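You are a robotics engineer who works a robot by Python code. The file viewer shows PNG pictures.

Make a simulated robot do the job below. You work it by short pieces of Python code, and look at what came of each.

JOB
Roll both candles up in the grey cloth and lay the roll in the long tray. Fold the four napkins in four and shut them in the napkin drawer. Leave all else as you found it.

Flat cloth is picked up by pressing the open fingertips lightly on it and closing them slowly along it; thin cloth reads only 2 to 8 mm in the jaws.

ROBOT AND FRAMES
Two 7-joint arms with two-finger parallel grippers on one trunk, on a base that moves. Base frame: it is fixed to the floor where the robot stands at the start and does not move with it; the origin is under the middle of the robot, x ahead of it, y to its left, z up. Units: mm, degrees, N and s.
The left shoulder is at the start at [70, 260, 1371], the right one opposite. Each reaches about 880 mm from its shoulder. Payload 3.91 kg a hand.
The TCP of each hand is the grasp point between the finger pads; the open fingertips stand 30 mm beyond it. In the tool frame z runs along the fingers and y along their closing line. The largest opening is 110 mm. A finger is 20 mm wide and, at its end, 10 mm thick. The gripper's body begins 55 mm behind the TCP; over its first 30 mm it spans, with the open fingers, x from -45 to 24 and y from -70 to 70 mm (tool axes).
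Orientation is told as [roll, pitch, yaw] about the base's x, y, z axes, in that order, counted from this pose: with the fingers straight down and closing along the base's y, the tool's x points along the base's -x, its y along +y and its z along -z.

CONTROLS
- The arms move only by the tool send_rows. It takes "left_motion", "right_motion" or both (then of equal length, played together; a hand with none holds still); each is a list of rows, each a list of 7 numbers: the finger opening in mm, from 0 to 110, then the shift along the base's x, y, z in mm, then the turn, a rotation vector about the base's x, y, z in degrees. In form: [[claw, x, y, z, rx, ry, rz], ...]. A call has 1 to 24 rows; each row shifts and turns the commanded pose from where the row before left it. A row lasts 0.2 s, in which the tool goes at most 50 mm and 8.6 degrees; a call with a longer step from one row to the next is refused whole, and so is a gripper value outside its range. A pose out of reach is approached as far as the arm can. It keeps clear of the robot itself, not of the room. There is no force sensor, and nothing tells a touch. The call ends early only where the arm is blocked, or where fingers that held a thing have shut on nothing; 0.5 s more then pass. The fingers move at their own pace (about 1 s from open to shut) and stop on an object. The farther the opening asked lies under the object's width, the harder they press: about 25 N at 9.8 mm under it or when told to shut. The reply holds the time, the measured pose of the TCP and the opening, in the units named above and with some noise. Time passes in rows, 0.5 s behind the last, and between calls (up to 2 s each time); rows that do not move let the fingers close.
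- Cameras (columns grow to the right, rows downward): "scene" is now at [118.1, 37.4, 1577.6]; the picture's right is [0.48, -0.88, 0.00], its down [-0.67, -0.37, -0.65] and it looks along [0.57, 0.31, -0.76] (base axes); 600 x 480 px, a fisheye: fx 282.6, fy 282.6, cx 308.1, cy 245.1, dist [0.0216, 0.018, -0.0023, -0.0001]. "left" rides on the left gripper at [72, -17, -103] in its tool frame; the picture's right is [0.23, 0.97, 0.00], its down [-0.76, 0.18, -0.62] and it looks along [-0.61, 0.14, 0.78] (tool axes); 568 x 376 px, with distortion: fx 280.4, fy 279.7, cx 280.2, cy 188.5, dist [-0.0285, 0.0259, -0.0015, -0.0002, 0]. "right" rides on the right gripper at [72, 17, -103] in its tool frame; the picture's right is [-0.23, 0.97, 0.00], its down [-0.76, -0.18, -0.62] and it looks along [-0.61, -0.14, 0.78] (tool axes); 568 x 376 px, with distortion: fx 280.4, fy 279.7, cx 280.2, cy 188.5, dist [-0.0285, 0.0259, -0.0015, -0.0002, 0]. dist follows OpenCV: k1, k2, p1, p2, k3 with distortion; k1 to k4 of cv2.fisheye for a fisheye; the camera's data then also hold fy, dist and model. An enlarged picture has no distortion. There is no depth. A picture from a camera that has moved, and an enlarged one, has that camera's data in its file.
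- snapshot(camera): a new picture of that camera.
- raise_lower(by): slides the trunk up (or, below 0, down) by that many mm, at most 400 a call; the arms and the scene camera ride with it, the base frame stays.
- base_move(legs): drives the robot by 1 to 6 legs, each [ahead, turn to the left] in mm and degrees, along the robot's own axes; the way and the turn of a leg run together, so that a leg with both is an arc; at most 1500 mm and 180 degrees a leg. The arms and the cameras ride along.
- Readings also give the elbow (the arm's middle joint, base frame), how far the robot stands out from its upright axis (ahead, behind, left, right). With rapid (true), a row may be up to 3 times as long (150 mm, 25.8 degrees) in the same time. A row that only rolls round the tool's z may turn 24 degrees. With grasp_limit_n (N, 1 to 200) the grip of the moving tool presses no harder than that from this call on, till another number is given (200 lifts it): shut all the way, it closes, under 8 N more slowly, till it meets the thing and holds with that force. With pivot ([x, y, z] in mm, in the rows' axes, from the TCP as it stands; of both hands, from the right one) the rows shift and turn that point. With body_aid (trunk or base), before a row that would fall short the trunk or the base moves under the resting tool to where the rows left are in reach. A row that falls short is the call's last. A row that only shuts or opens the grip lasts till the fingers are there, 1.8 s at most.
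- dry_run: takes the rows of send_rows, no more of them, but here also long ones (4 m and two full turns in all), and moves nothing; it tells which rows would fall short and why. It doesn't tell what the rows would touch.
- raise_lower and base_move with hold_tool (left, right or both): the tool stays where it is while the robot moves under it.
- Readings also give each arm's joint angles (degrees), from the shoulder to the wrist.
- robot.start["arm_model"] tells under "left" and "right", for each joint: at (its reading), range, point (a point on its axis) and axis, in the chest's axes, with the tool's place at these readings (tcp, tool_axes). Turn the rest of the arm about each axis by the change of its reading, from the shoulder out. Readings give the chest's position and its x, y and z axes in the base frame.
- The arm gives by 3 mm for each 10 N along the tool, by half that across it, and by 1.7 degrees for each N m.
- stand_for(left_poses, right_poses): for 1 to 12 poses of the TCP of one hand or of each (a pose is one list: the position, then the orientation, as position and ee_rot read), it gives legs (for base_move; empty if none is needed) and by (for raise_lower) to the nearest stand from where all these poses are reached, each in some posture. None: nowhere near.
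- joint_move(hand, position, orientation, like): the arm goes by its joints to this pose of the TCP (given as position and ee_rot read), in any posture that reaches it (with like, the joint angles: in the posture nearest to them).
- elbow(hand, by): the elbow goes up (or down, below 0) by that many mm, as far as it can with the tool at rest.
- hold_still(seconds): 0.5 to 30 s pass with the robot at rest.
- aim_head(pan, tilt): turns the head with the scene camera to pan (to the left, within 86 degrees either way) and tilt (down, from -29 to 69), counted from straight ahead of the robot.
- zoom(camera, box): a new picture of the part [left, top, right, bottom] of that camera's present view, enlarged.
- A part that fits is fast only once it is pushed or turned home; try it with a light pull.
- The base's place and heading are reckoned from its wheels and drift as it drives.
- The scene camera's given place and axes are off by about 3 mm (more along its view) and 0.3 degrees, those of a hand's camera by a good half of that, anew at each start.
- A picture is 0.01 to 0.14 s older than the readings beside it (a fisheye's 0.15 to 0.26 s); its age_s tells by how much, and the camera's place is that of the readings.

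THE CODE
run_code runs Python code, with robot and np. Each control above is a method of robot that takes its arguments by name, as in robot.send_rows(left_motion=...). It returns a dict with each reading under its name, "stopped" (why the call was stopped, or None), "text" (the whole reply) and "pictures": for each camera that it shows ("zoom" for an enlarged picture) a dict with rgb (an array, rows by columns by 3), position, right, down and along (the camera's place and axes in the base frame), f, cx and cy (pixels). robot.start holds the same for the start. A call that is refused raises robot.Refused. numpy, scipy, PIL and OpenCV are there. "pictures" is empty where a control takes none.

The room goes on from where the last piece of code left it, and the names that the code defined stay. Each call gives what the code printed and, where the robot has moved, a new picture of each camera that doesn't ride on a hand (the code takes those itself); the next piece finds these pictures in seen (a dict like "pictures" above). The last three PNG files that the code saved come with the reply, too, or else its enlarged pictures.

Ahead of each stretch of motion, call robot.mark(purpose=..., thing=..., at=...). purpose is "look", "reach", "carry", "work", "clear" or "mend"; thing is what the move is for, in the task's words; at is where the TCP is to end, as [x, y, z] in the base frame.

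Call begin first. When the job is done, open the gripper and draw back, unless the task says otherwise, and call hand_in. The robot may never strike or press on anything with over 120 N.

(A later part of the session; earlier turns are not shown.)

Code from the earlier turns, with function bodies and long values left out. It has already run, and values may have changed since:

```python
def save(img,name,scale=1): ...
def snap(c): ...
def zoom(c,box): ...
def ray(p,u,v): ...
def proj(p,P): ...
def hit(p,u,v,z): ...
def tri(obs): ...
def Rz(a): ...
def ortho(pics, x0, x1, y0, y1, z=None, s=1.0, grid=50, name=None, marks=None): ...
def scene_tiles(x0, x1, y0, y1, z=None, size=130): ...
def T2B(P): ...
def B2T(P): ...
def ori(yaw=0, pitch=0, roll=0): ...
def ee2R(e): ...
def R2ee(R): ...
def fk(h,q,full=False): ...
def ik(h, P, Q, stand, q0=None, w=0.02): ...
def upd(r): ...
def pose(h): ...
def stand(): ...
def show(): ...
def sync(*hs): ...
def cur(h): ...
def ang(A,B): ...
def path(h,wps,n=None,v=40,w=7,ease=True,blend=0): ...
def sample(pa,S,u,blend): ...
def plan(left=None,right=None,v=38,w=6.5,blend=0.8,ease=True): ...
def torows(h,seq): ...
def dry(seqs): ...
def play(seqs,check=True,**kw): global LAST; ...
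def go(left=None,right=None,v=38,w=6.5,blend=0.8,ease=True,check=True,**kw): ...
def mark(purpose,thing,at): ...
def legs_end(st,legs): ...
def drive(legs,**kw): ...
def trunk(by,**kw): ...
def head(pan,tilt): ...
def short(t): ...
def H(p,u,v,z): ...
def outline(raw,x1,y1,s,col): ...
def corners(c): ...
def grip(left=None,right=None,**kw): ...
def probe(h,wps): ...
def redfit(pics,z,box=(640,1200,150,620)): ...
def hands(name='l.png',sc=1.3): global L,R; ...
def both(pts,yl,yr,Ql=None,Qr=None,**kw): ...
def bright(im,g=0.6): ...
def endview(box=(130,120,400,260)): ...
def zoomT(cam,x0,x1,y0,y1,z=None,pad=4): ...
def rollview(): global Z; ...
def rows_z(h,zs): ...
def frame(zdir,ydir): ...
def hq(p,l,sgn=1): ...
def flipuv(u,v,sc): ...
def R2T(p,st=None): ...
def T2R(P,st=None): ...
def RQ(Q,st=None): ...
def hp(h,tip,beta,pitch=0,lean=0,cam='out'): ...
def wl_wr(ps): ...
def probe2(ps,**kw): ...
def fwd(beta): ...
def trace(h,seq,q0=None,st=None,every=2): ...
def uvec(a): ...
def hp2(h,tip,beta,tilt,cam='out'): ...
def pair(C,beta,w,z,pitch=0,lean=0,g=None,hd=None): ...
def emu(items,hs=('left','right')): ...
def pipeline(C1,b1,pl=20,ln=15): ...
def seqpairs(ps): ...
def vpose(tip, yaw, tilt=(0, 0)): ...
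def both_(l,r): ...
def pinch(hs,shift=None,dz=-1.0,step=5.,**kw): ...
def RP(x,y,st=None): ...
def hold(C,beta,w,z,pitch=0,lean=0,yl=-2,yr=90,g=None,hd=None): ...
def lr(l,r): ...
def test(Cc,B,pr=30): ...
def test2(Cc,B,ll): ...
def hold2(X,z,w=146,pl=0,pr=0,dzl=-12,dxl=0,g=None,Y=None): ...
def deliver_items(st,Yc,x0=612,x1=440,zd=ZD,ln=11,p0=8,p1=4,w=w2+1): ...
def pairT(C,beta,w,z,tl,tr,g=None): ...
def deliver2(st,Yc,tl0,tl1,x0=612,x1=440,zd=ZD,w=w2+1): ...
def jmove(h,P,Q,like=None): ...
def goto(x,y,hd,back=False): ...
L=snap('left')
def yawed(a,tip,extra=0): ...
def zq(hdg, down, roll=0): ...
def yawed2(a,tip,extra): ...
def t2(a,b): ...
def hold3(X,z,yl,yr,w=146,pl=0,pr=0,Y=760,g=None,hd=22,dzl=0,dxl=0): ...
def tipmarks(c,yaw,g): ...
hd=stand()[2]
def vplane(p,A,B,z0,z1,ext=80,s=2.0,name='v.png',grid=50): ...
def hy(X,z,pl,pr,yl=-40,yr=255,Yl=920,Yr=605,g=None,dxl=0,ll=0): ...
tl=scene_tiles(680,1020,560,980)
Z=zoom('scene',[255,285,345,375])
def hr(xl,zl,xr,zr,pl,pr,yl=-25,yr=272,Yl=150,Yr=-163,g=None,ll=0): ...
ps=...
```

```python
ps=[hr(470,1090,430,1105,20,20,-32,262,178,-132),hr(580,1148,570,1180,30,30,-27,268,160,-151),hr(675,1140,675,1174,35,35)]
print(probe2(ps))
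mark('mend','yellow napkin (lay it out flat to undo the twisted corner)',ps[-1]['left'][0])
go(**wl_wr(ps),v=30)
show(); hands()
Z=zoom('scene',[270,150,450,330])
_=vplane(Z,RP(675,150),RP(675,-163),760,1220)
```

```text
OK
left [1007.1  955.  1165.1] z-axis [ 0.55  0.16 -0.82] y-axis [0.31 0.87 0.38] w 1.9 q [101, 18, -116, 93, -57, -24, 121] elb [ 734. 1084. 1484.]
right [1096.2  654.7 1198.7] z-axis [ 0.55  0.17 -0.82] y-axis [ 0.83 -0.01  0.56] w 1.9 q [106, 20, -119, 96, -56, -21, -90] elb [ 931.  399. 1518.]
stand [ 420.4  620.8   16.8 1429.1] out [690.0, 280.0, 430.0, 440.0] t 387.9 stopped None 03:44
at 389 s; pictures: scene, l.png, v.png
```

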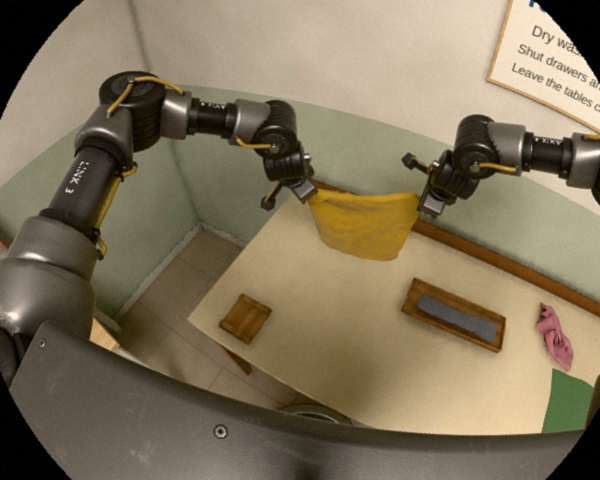

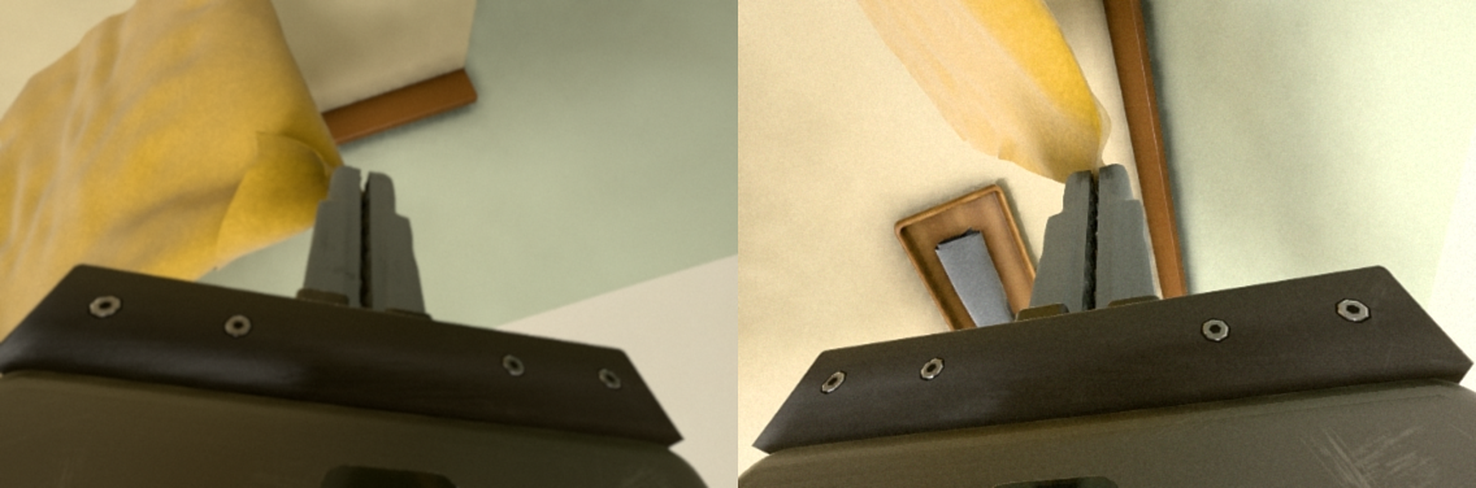

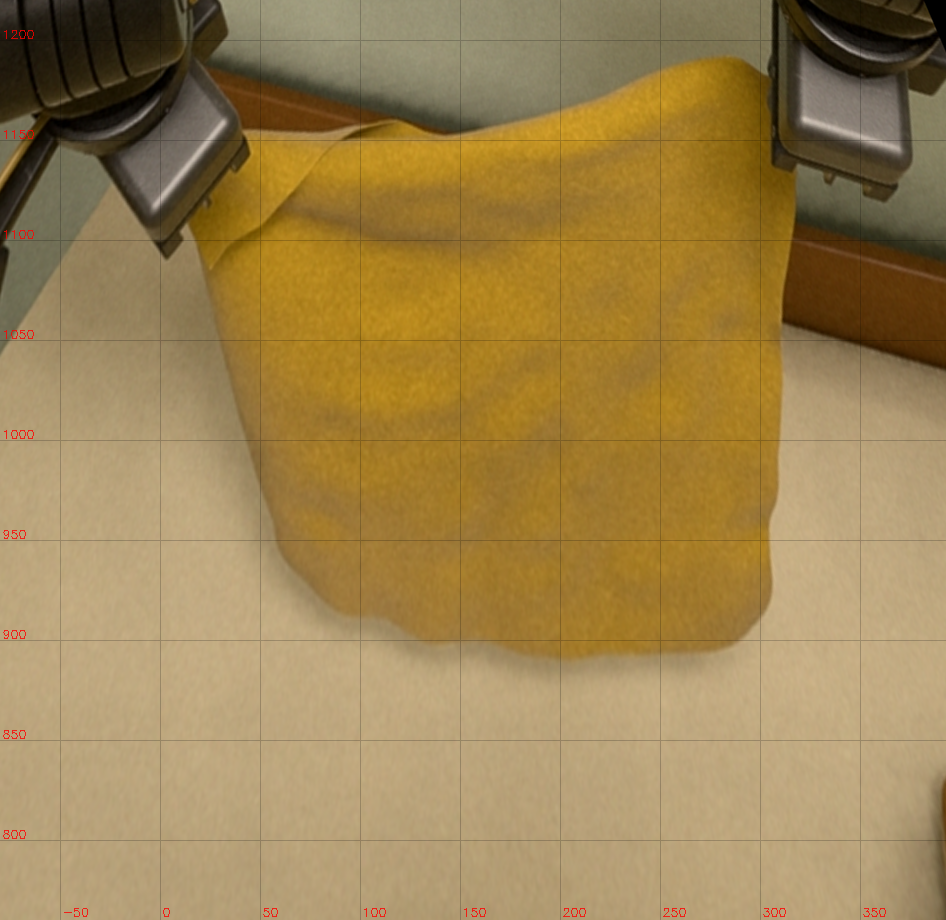

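```python
Z=zoom('scene',[270,150,450,330])
_=vplane(Z,RP(675,150),RP(675,-163),760,1220)
Zr=snap('right'); Zl=snap('left'); save(np.hstack([Zl['rgb'],Zr['rgb']]),'l.png',1.3)
```

```text
at 391 s; pictures: v.png, l.png
```

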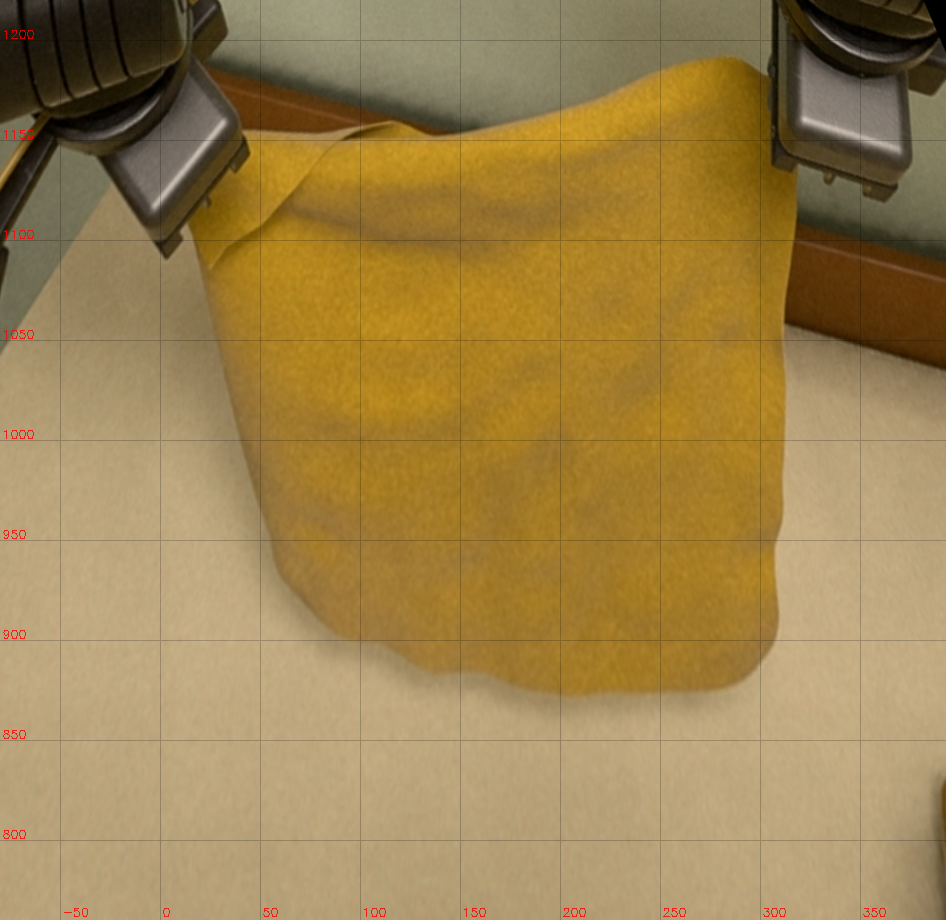

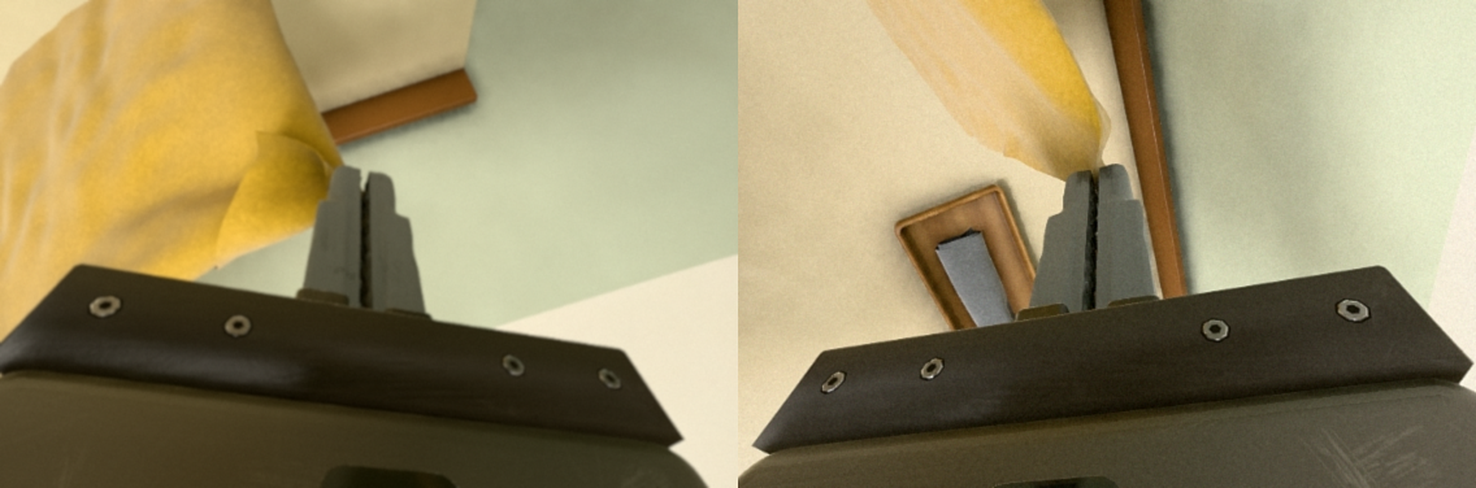

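```python
ps=[hr(668,1105,668,1138,34,34),hr(520,965,505,985,15,15),hr(368,858,335,822,0,0)]
print(probe2(ps))
mark('mend','yellow napkin (lay it out flat to undo the twisted corner)',ps[-1]['left'][0])
go(**wl_wr(ps),v=26)
show(); hands()
tl=scene_tiles(640,1150,500,1020)
raw=ortho(tl,640,1150,500,1020,s=1.8,name='o.png',grid=50)
```

```text
OK
left [728.6 871.4 888.5] z-axis [-0. -0. -1.] y-axis [ 0.42  0.91 -0.  ] w 1.8 q [71, 16, -126, 102, -52, -26, 131] elb [ 716. 1068. 1289.]
right [786.7 561.  852.3] z-axis [ 0.  0. -1.] y-axis [1.   0.04 0.  ] w 1.9 q [63, 19, -124, 101, -52, -33, -87] elb [ 895.  389. 1246.]
stand [ 420.3  620.4   16.8 1429.1] out [480.0, 280.0, 420.0, 430.0] t 395.4 stopped None 03:45
at 396 s; pictures: scene, l.png, o.png
```

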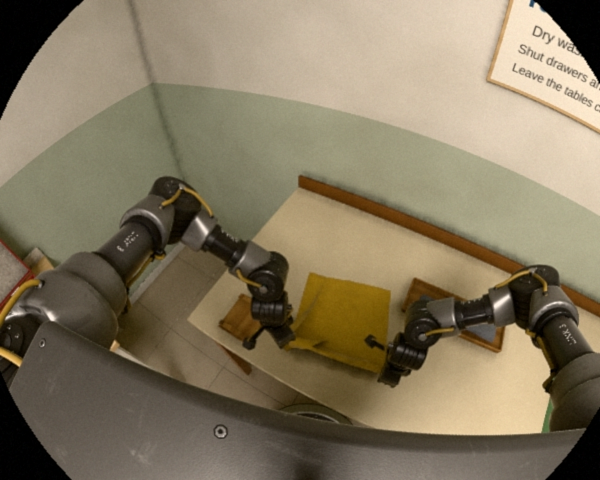

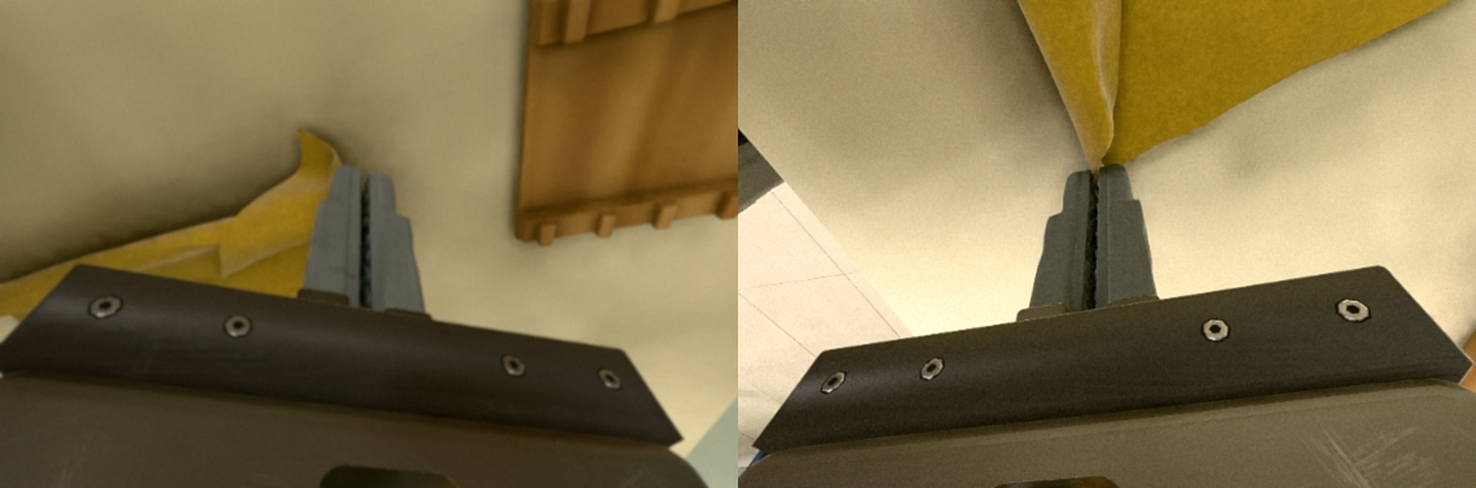

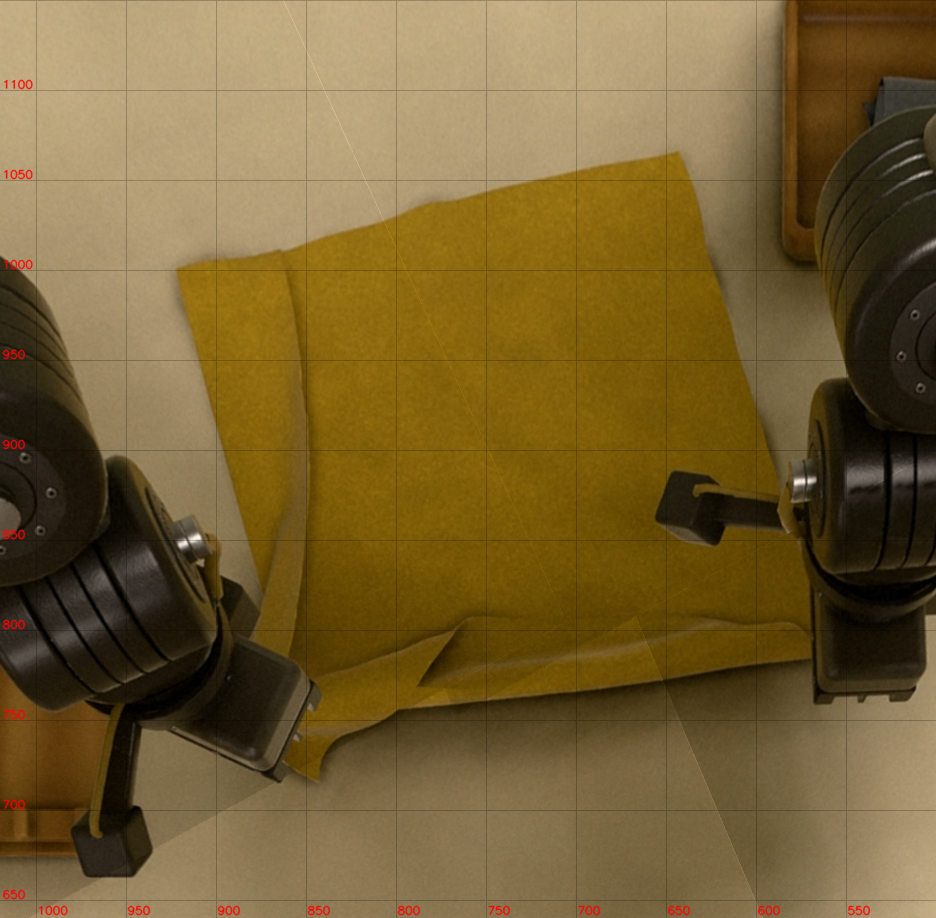

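```python
mark('clear','yellow napkin',cur('left')[0]+[0,0,40])
grip(left=40,right=36)
Pl,Ql,_=cur('left'); Pr,Qr,_=cur('right')
go(left=[(Pl+[10,8,30],Ql,40)],right=[(Pr+[5,-12,45],Qr,38)],v=30)
hands()
tl=scene_tiles(640,1150,500,1020)
raw=ortho(tl,640,1150,500,1020,s=1.8,name='o.png',grid=50)
```

```text
at 398 s; pictures: scene, l.png, o.png
```

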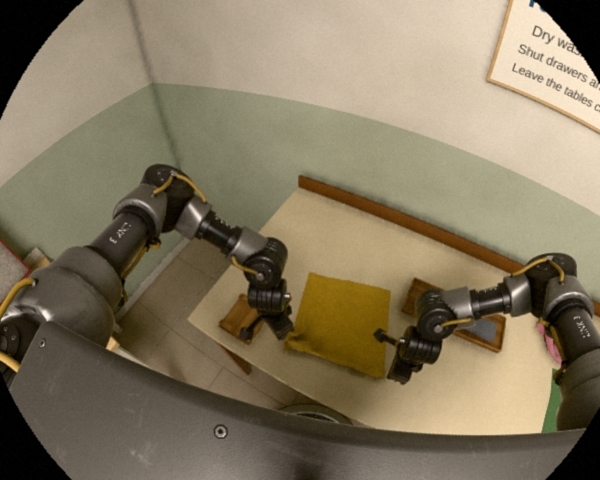

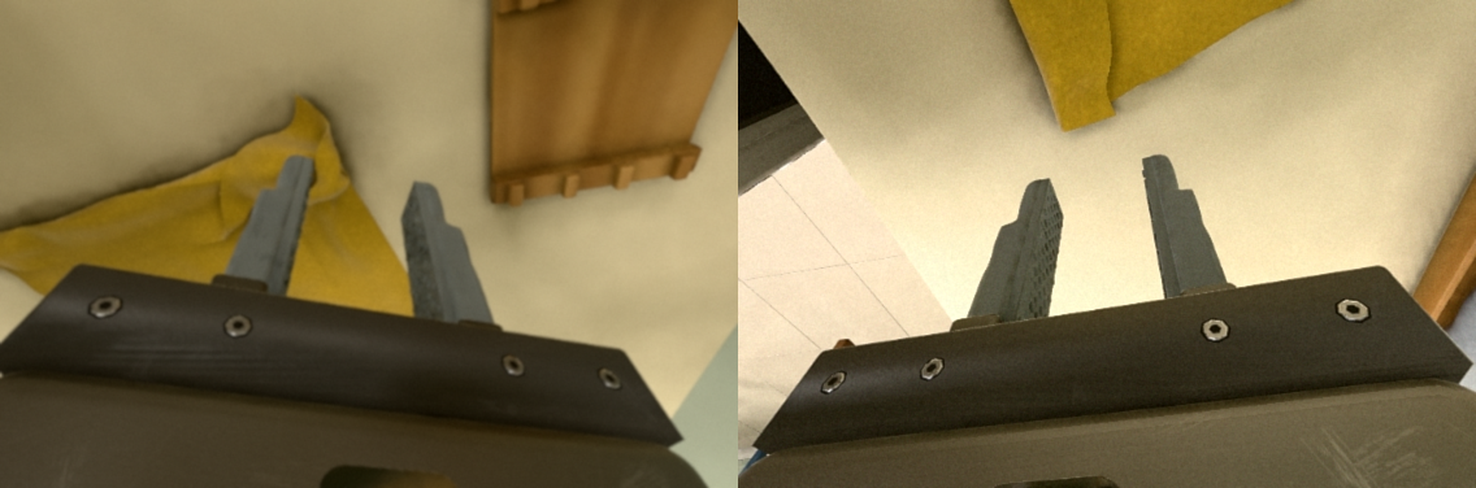

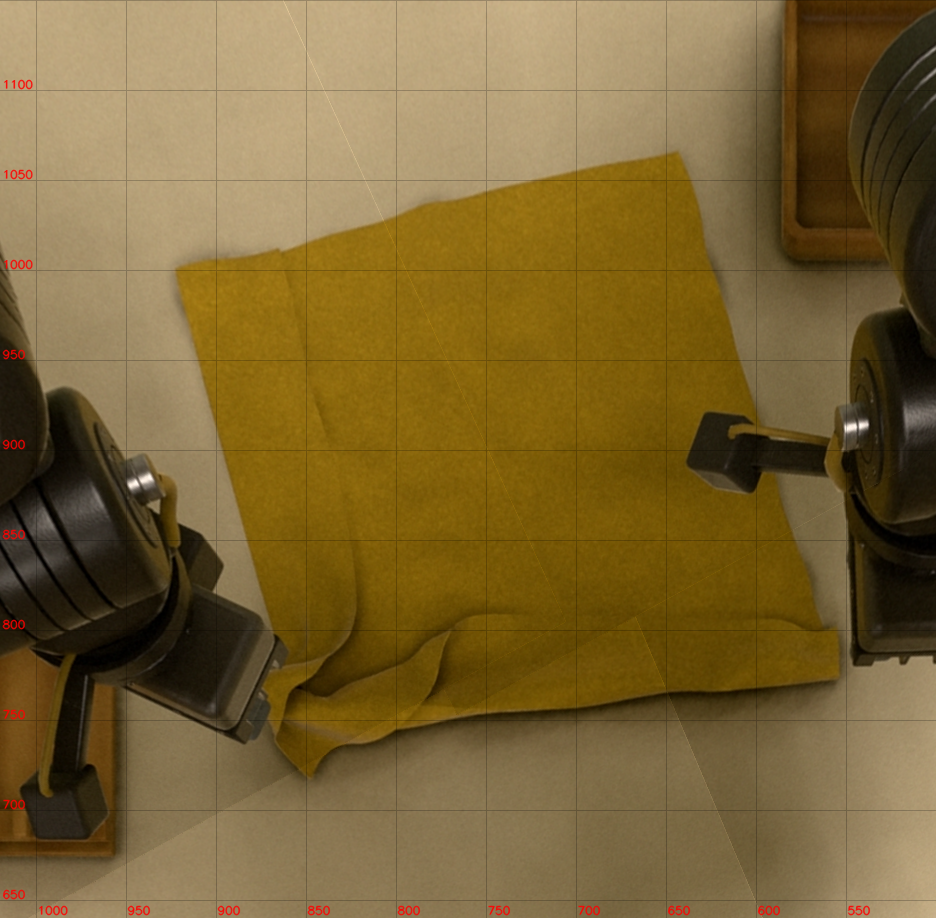

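```python
Z=zoomT('scene',700,860,740,900); save(bright(Z['rgb'],0.7),'z1.png',1.6)
Zl=zoom('left',[130,60,310,230]); save(bright(Zl['rgb'],.8),'z3.png',1.8)
Z2=zoomT('scene',740,860,520,700); save(bright(Z2['rgb'],0.7),'z2.png',1.2)
```

```text
at 398 s; pictures: z1.png, z3.png, z2.png
```

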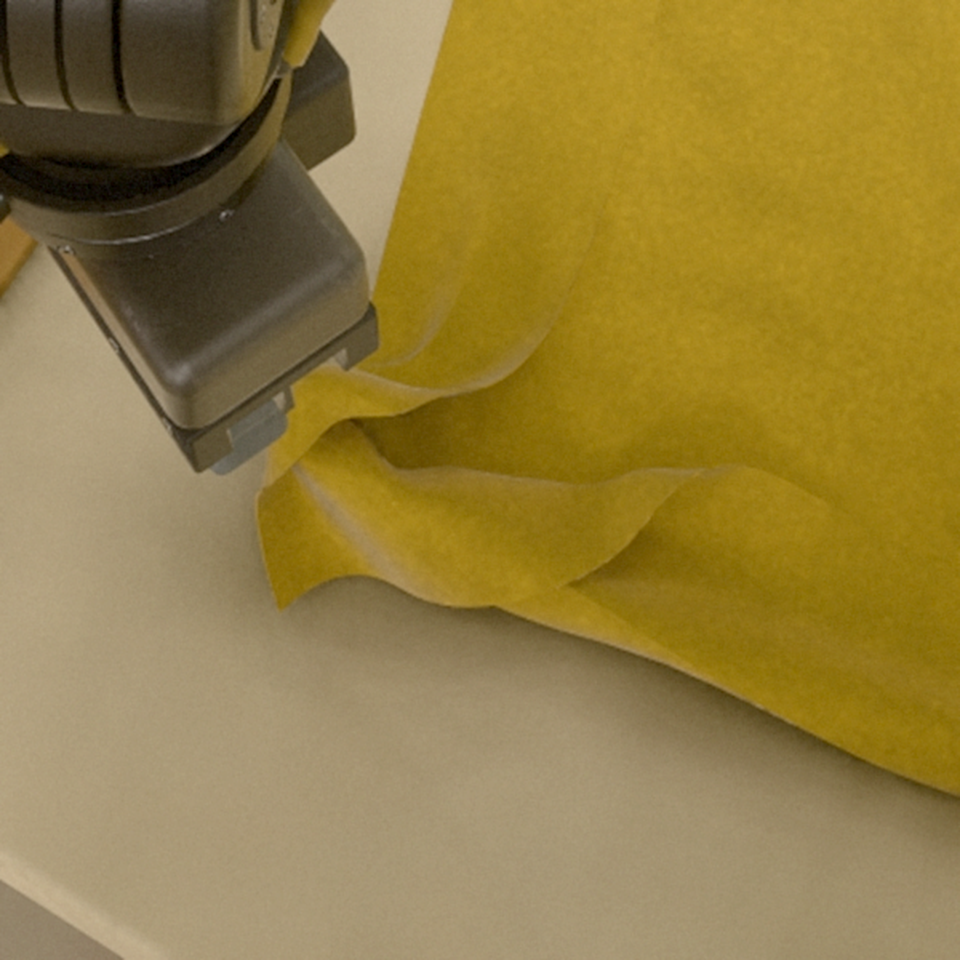

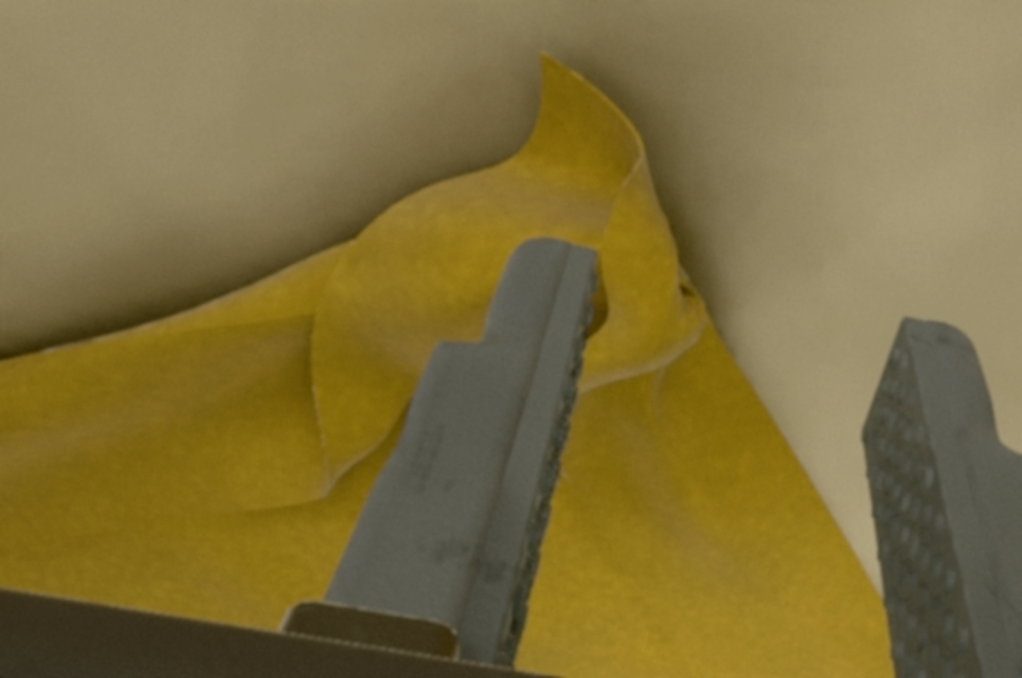

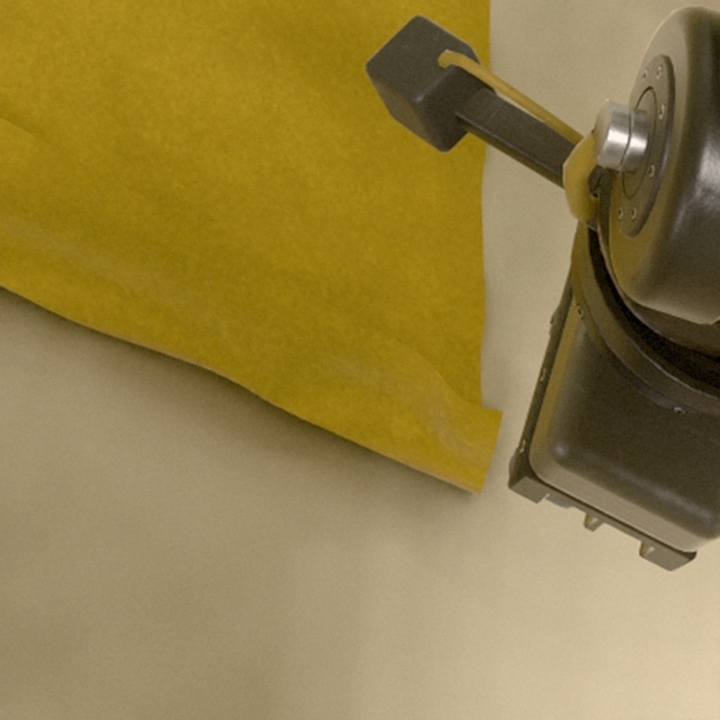

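```python
aS=14.5; uS=uvec(aS); nS=uvec(aS+90)
cW=np.array([928.,844.5])+14*nS
cR=np.array([901.,612.5])
Lw=[vpose([*(cW-20*uS),845],aS-90)+(80,),vpose([*cW,812],aS-90)+(80,),vpose([*cW,801.5],aS-90)+(80,)]
Rw=[vpose([*(cR-15*uvec(17)),845],286)+(40,),vpose([*cR,812],286)+(40,),vpose([*cR,801.0],286)+(40,)]
print(probe('left',Lw),probe('right',Rw))
mark('mend','yellow napkin (open the turned-in edge)',Lw[-1][0])
go(left=Lw[:2],right=Rw[:2],v=34,w=8)
hands()
ortho([L,snap('scene')],800,1050,780,980,s=4,grid=25,name='o.png',marks=tipmarks(cW,aS-90,80))
go(left=Lw[2:],right=Rw[2:],v=6)
for h in('left','right'): print(h,pose(h)[0]-cur(h)[0])
```

```text
OK OK
left [0.21 0.79 1.  ]
right [-1.06 -0.31  0.5 ]
at 402 s; pictures: scene, l.png, o.png
```

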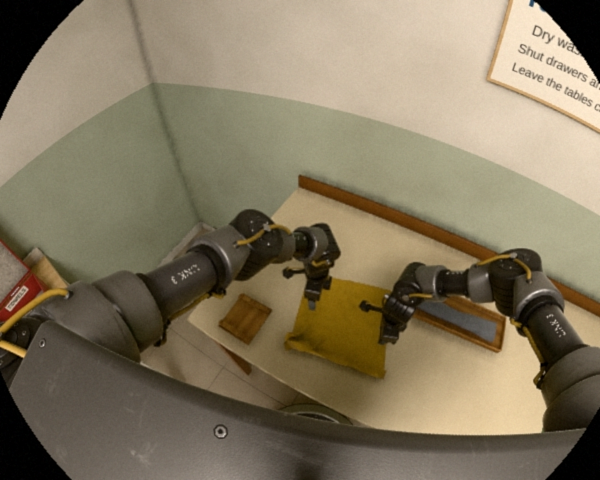

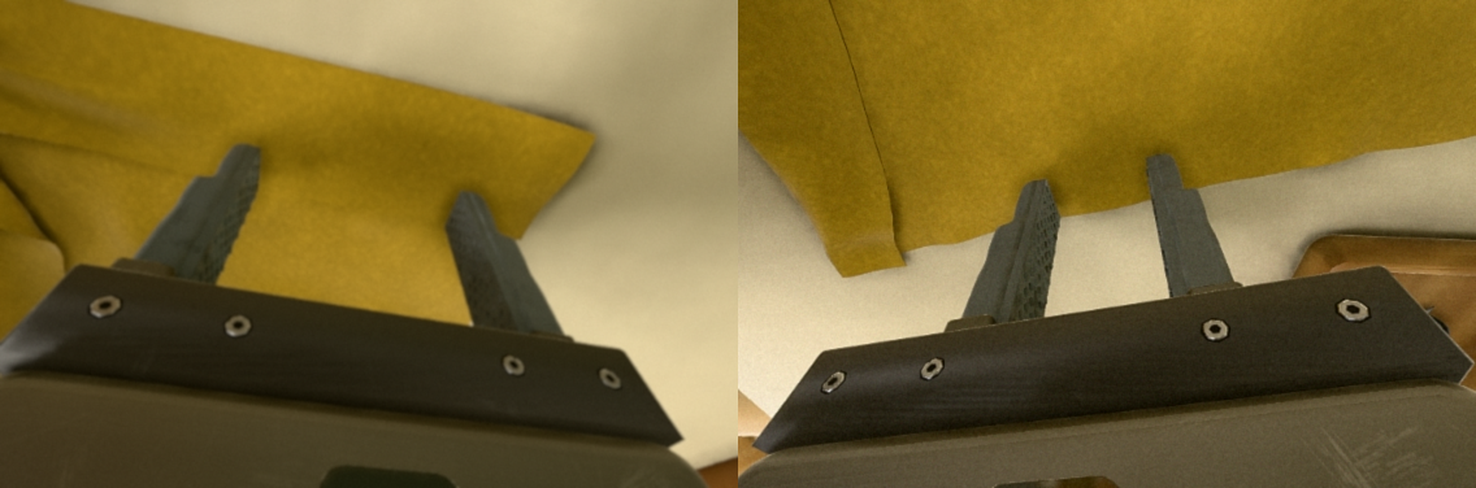

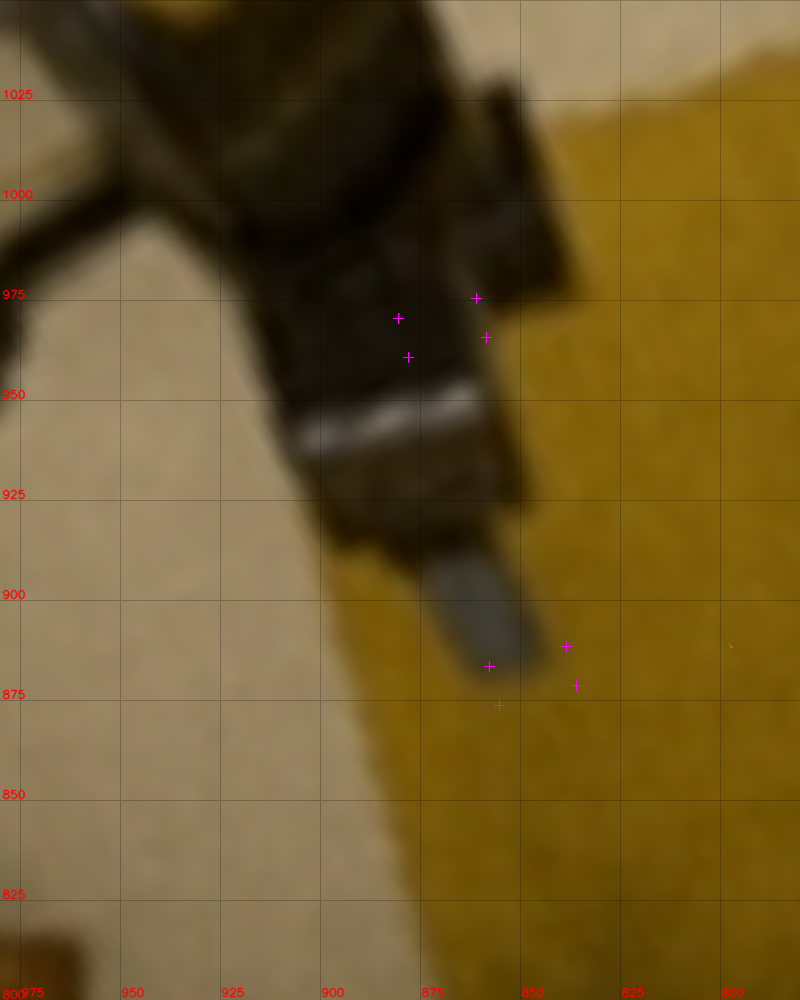

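```python
mark('mend','yellow napkin (open the turned-in edge)',vpose([*(cW+112*nS),815],aS-90)[0])
go(left=[vpose([*(cW+55*nS),801.2],aS-90)+(80,)],right=[vpose([*cR,800.4],286)+(40,)],v=12)
print(pose('left')[0]-cur('left')[0])
hands()
```

```text
[-0.34  0.9   0.9 ]
at 405 s; pictures: scene, l.png
```

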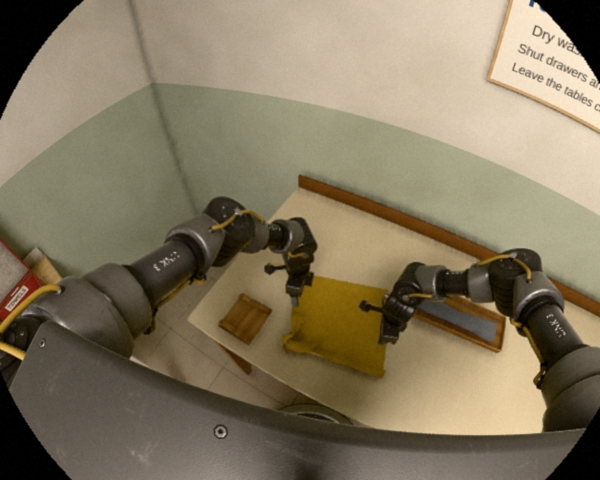

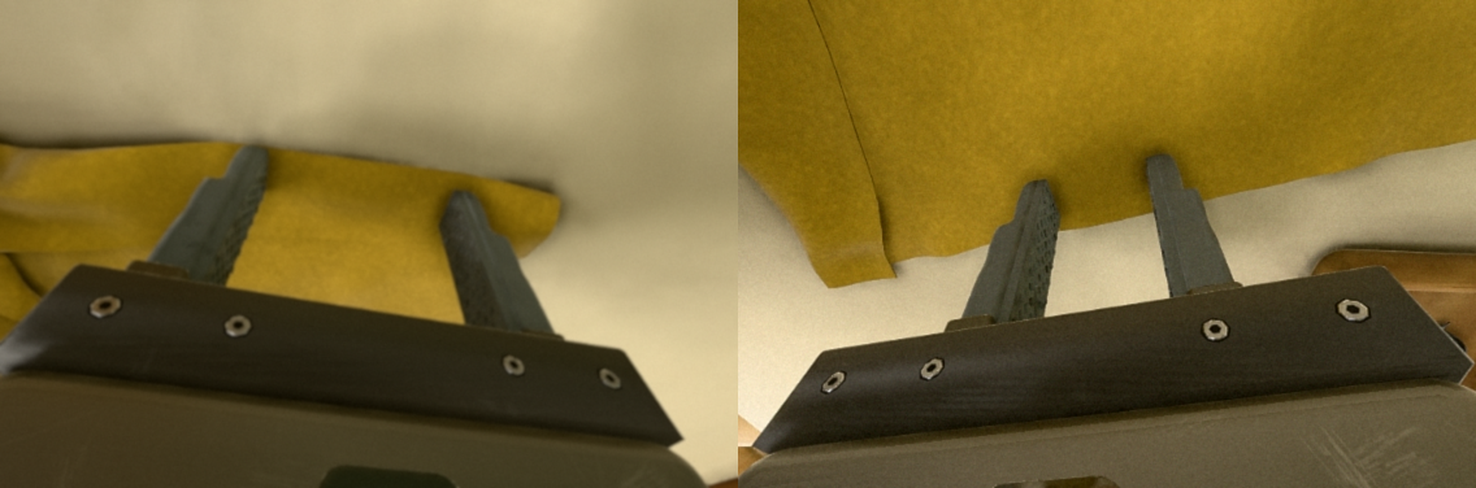

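```python
go(left=[vpose([*(cW+108*nS),801.4],aS-90)+(80,),vpose([*(cW+118*nS),806],aS-90)+(80,),vpose([*(cW+118*nS),835],aS-90)+(60,)],v=12,blend=0.4)
hands()
tl=scene_tiles(640,1150,500,1020)
raw=ortho(tl,640,1150,500,1020,s=1.8,name='o.png',grid=50)
```

```text
at 407 s; pictures: scene, l.png, o.png
```

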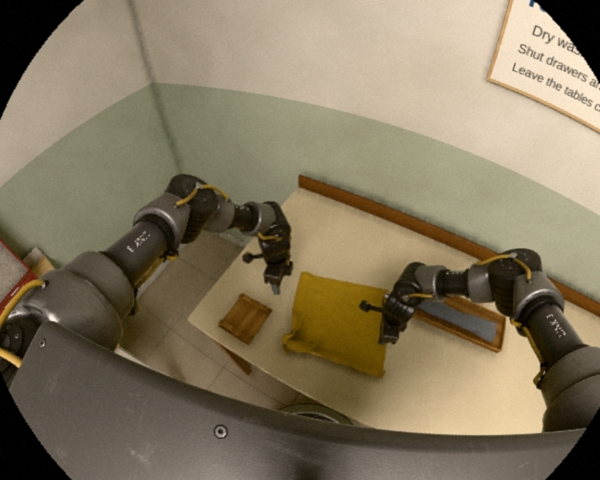

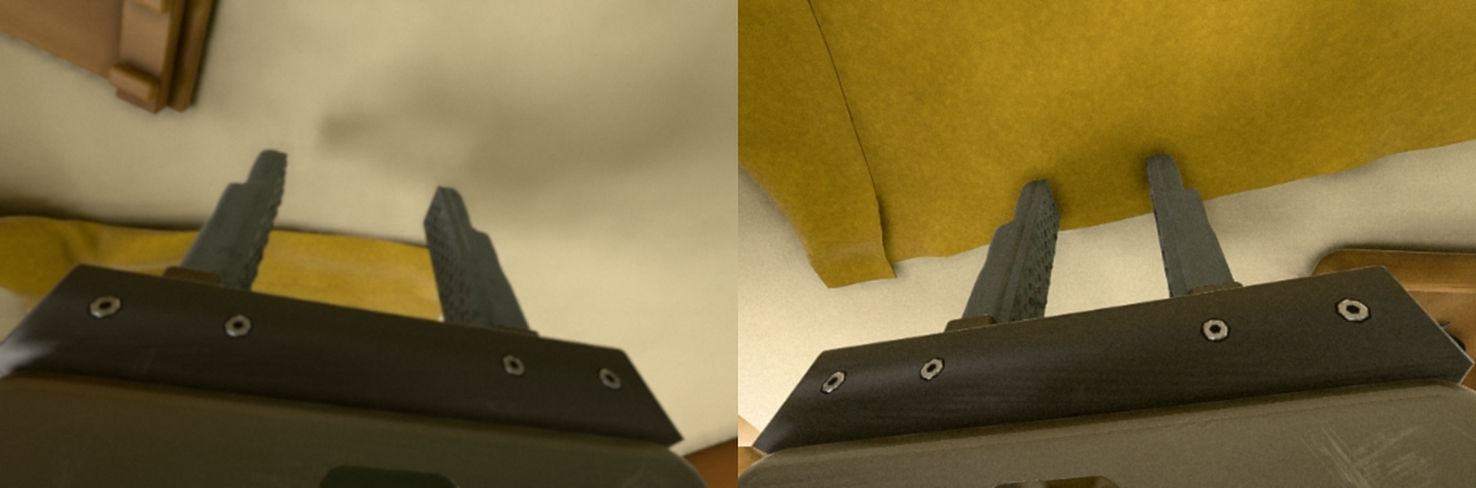

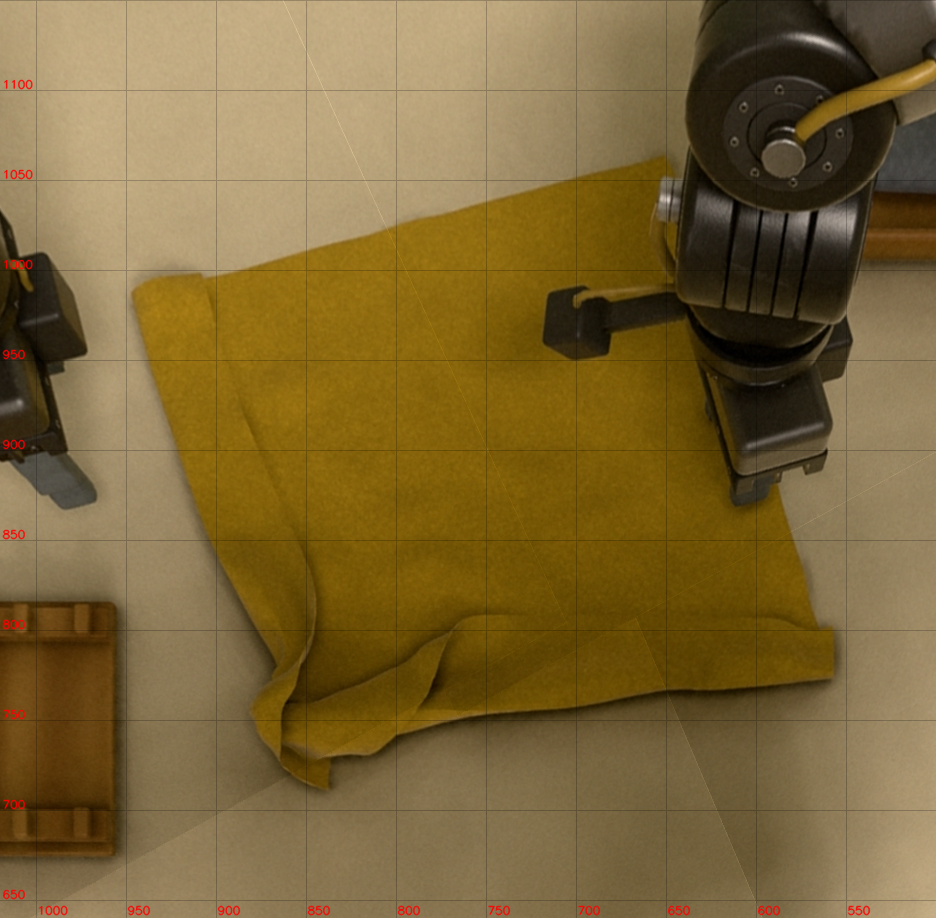

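```python
aS=20.; uS=uvec(aS); nS=uvec(aS+90)
cW=np.array([917.5,879.5])-2*nS
go(left=[vpose([*cW,818],aS-90)+(90,)],v=34)
hands()
Zl=zoom('left',[60,60,480,260])
ortho([Zl],820,1020,820,980,s=5,grid=10,name='o.png',marks=tipmarks(cW,aS-90,90))
```

```text
at 408 s; pictures: scene, l.png, o.png
```

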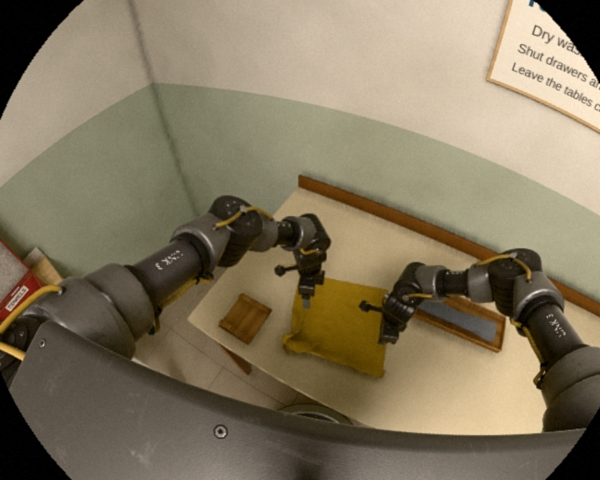

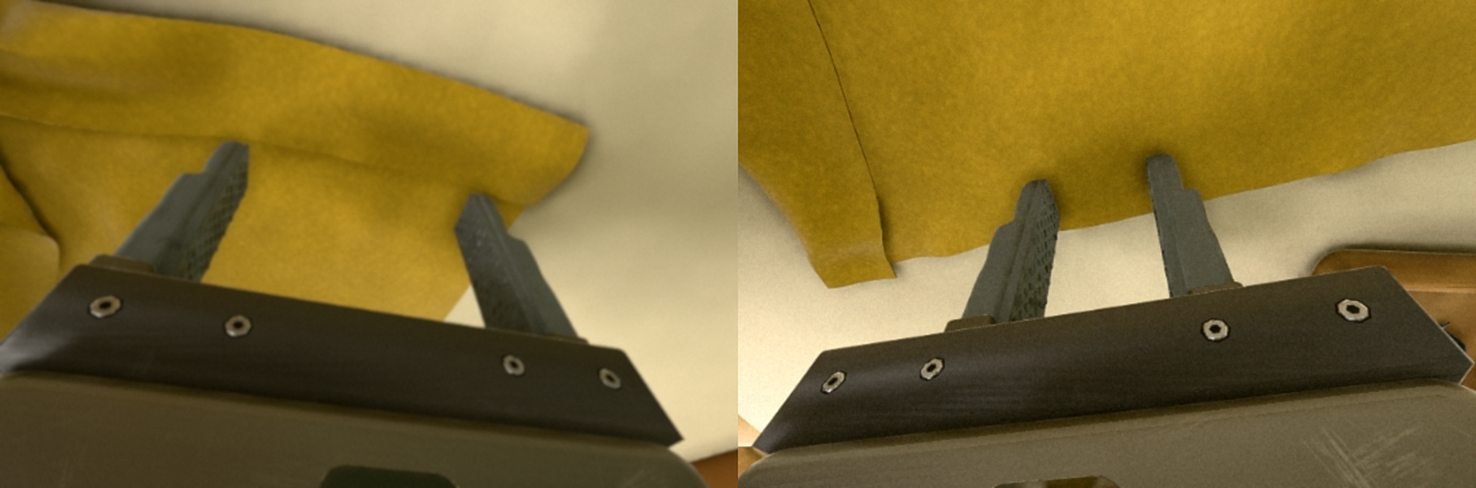

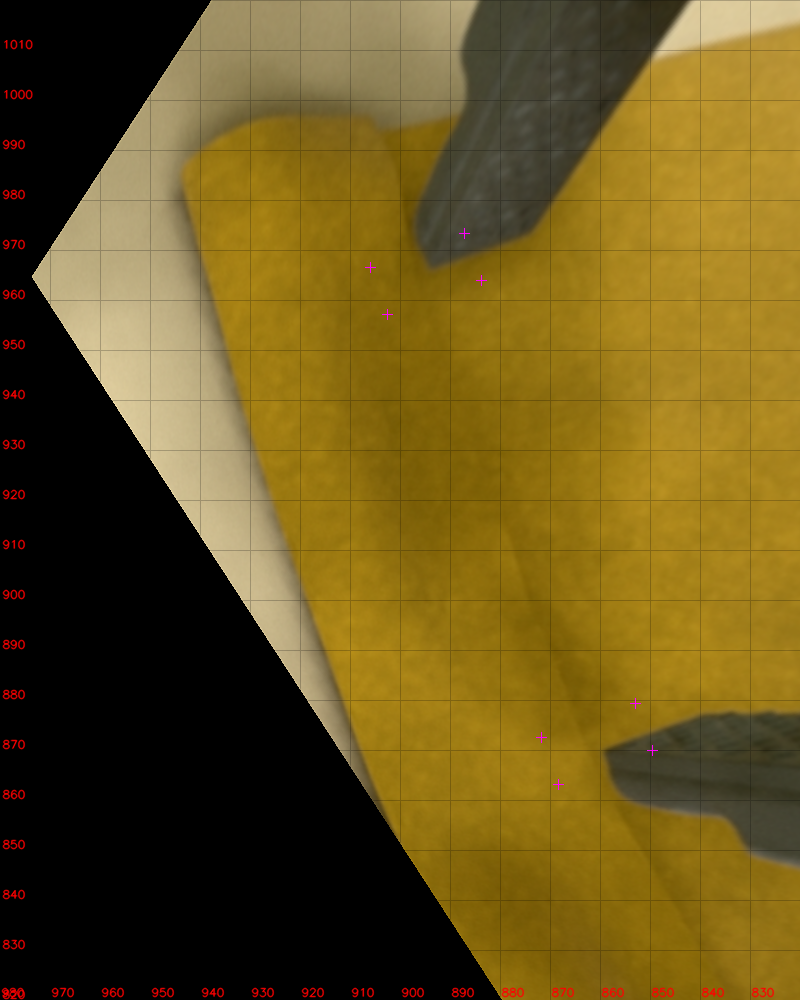

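```python
mark('mend','yellow napkin (open the turned-in edge)',vpose([*(cW+90*nS),825],aS-90)[0])
go(left=[vpose([*cW,801.0],aS-90)+(90,)],v=8)
print(pose('left')[0]-cur('left')[0])
go(left=[vpose([*(cW+78*nS),800.8],aS-90)+(90,),vpose([*(cW+88*nS),806],aS-90)+(90,),vpose([*(cW+92*nS),830],aS-90)+(70,)],v=12,blend=0.4)
hands()
tl=scene_tiles(640,1150,500,1020)
raw=ortho(tl,640,1150,500,1020,s=1.8,name='o.png',grid=50)
```

```text
[0.19 0.64 1.1 ]
at 412 s; pictures: scene, l.png, o.png
```

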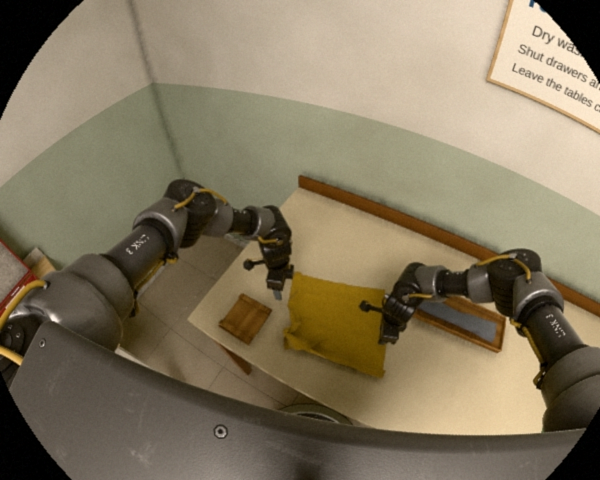

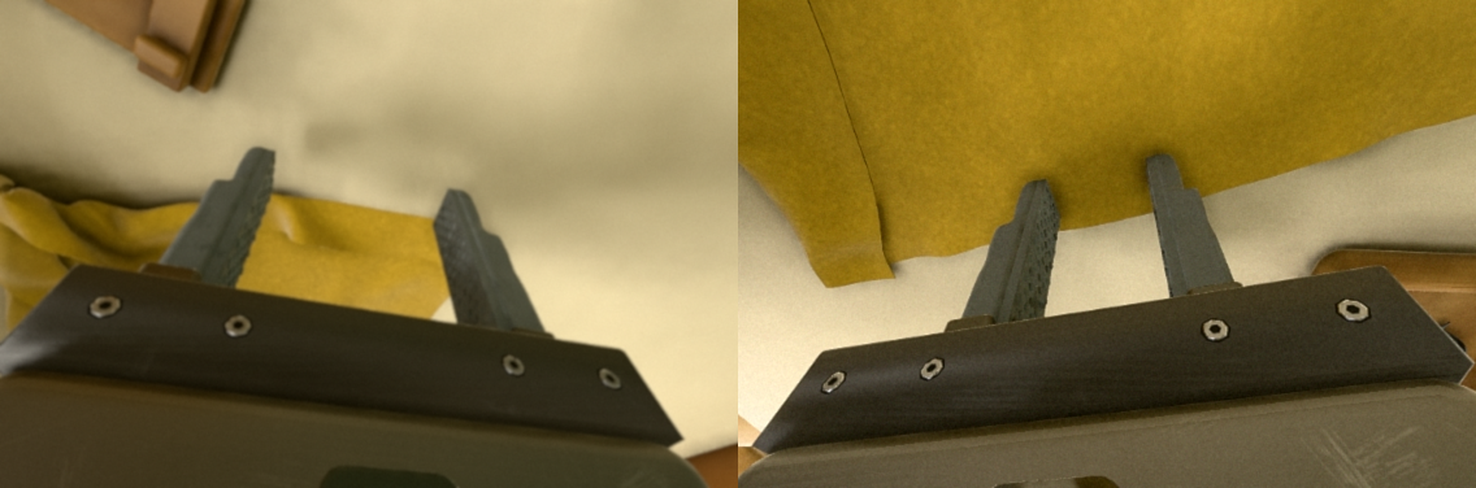

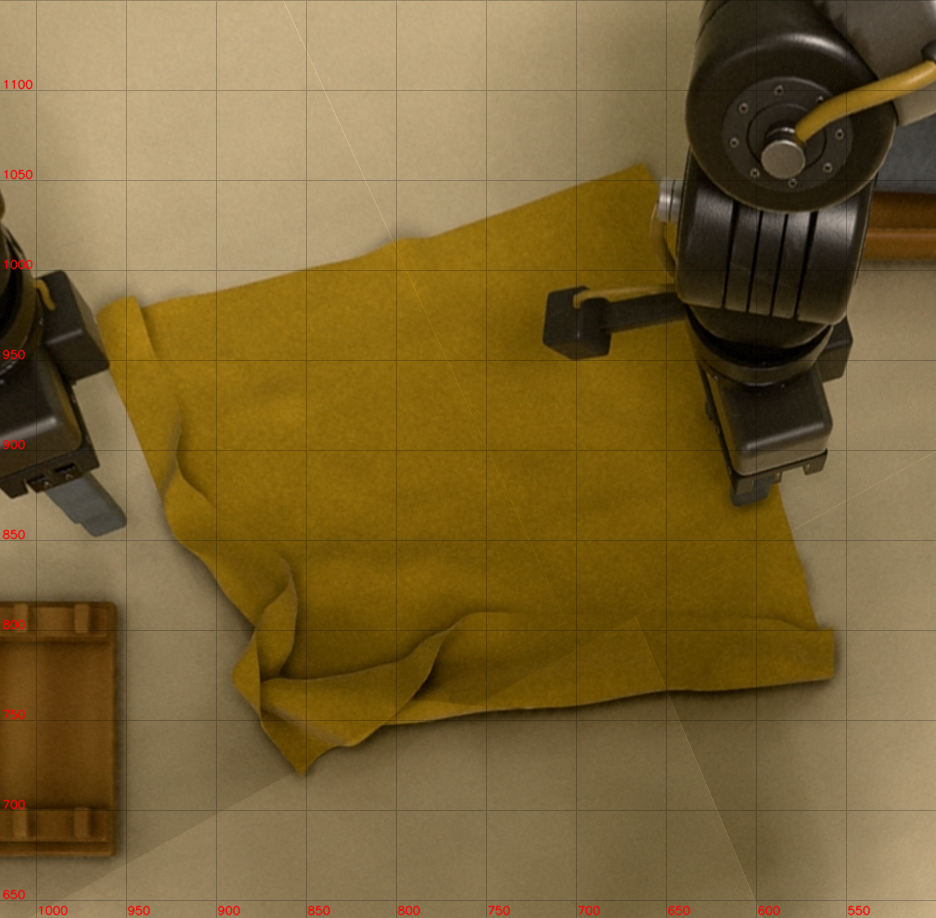

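```python
Z=zoomT('scene',760,1000,840,980); save(bright(Z['rgb'],0.7),'z1.png',1.7)
Zl=zoom('left',[0,120,370,260]); save(bright(Zl['rgb'],.8),'z3.png',2.2)
```

```text
at 412 s; pictures: z1.png, z3.png
```

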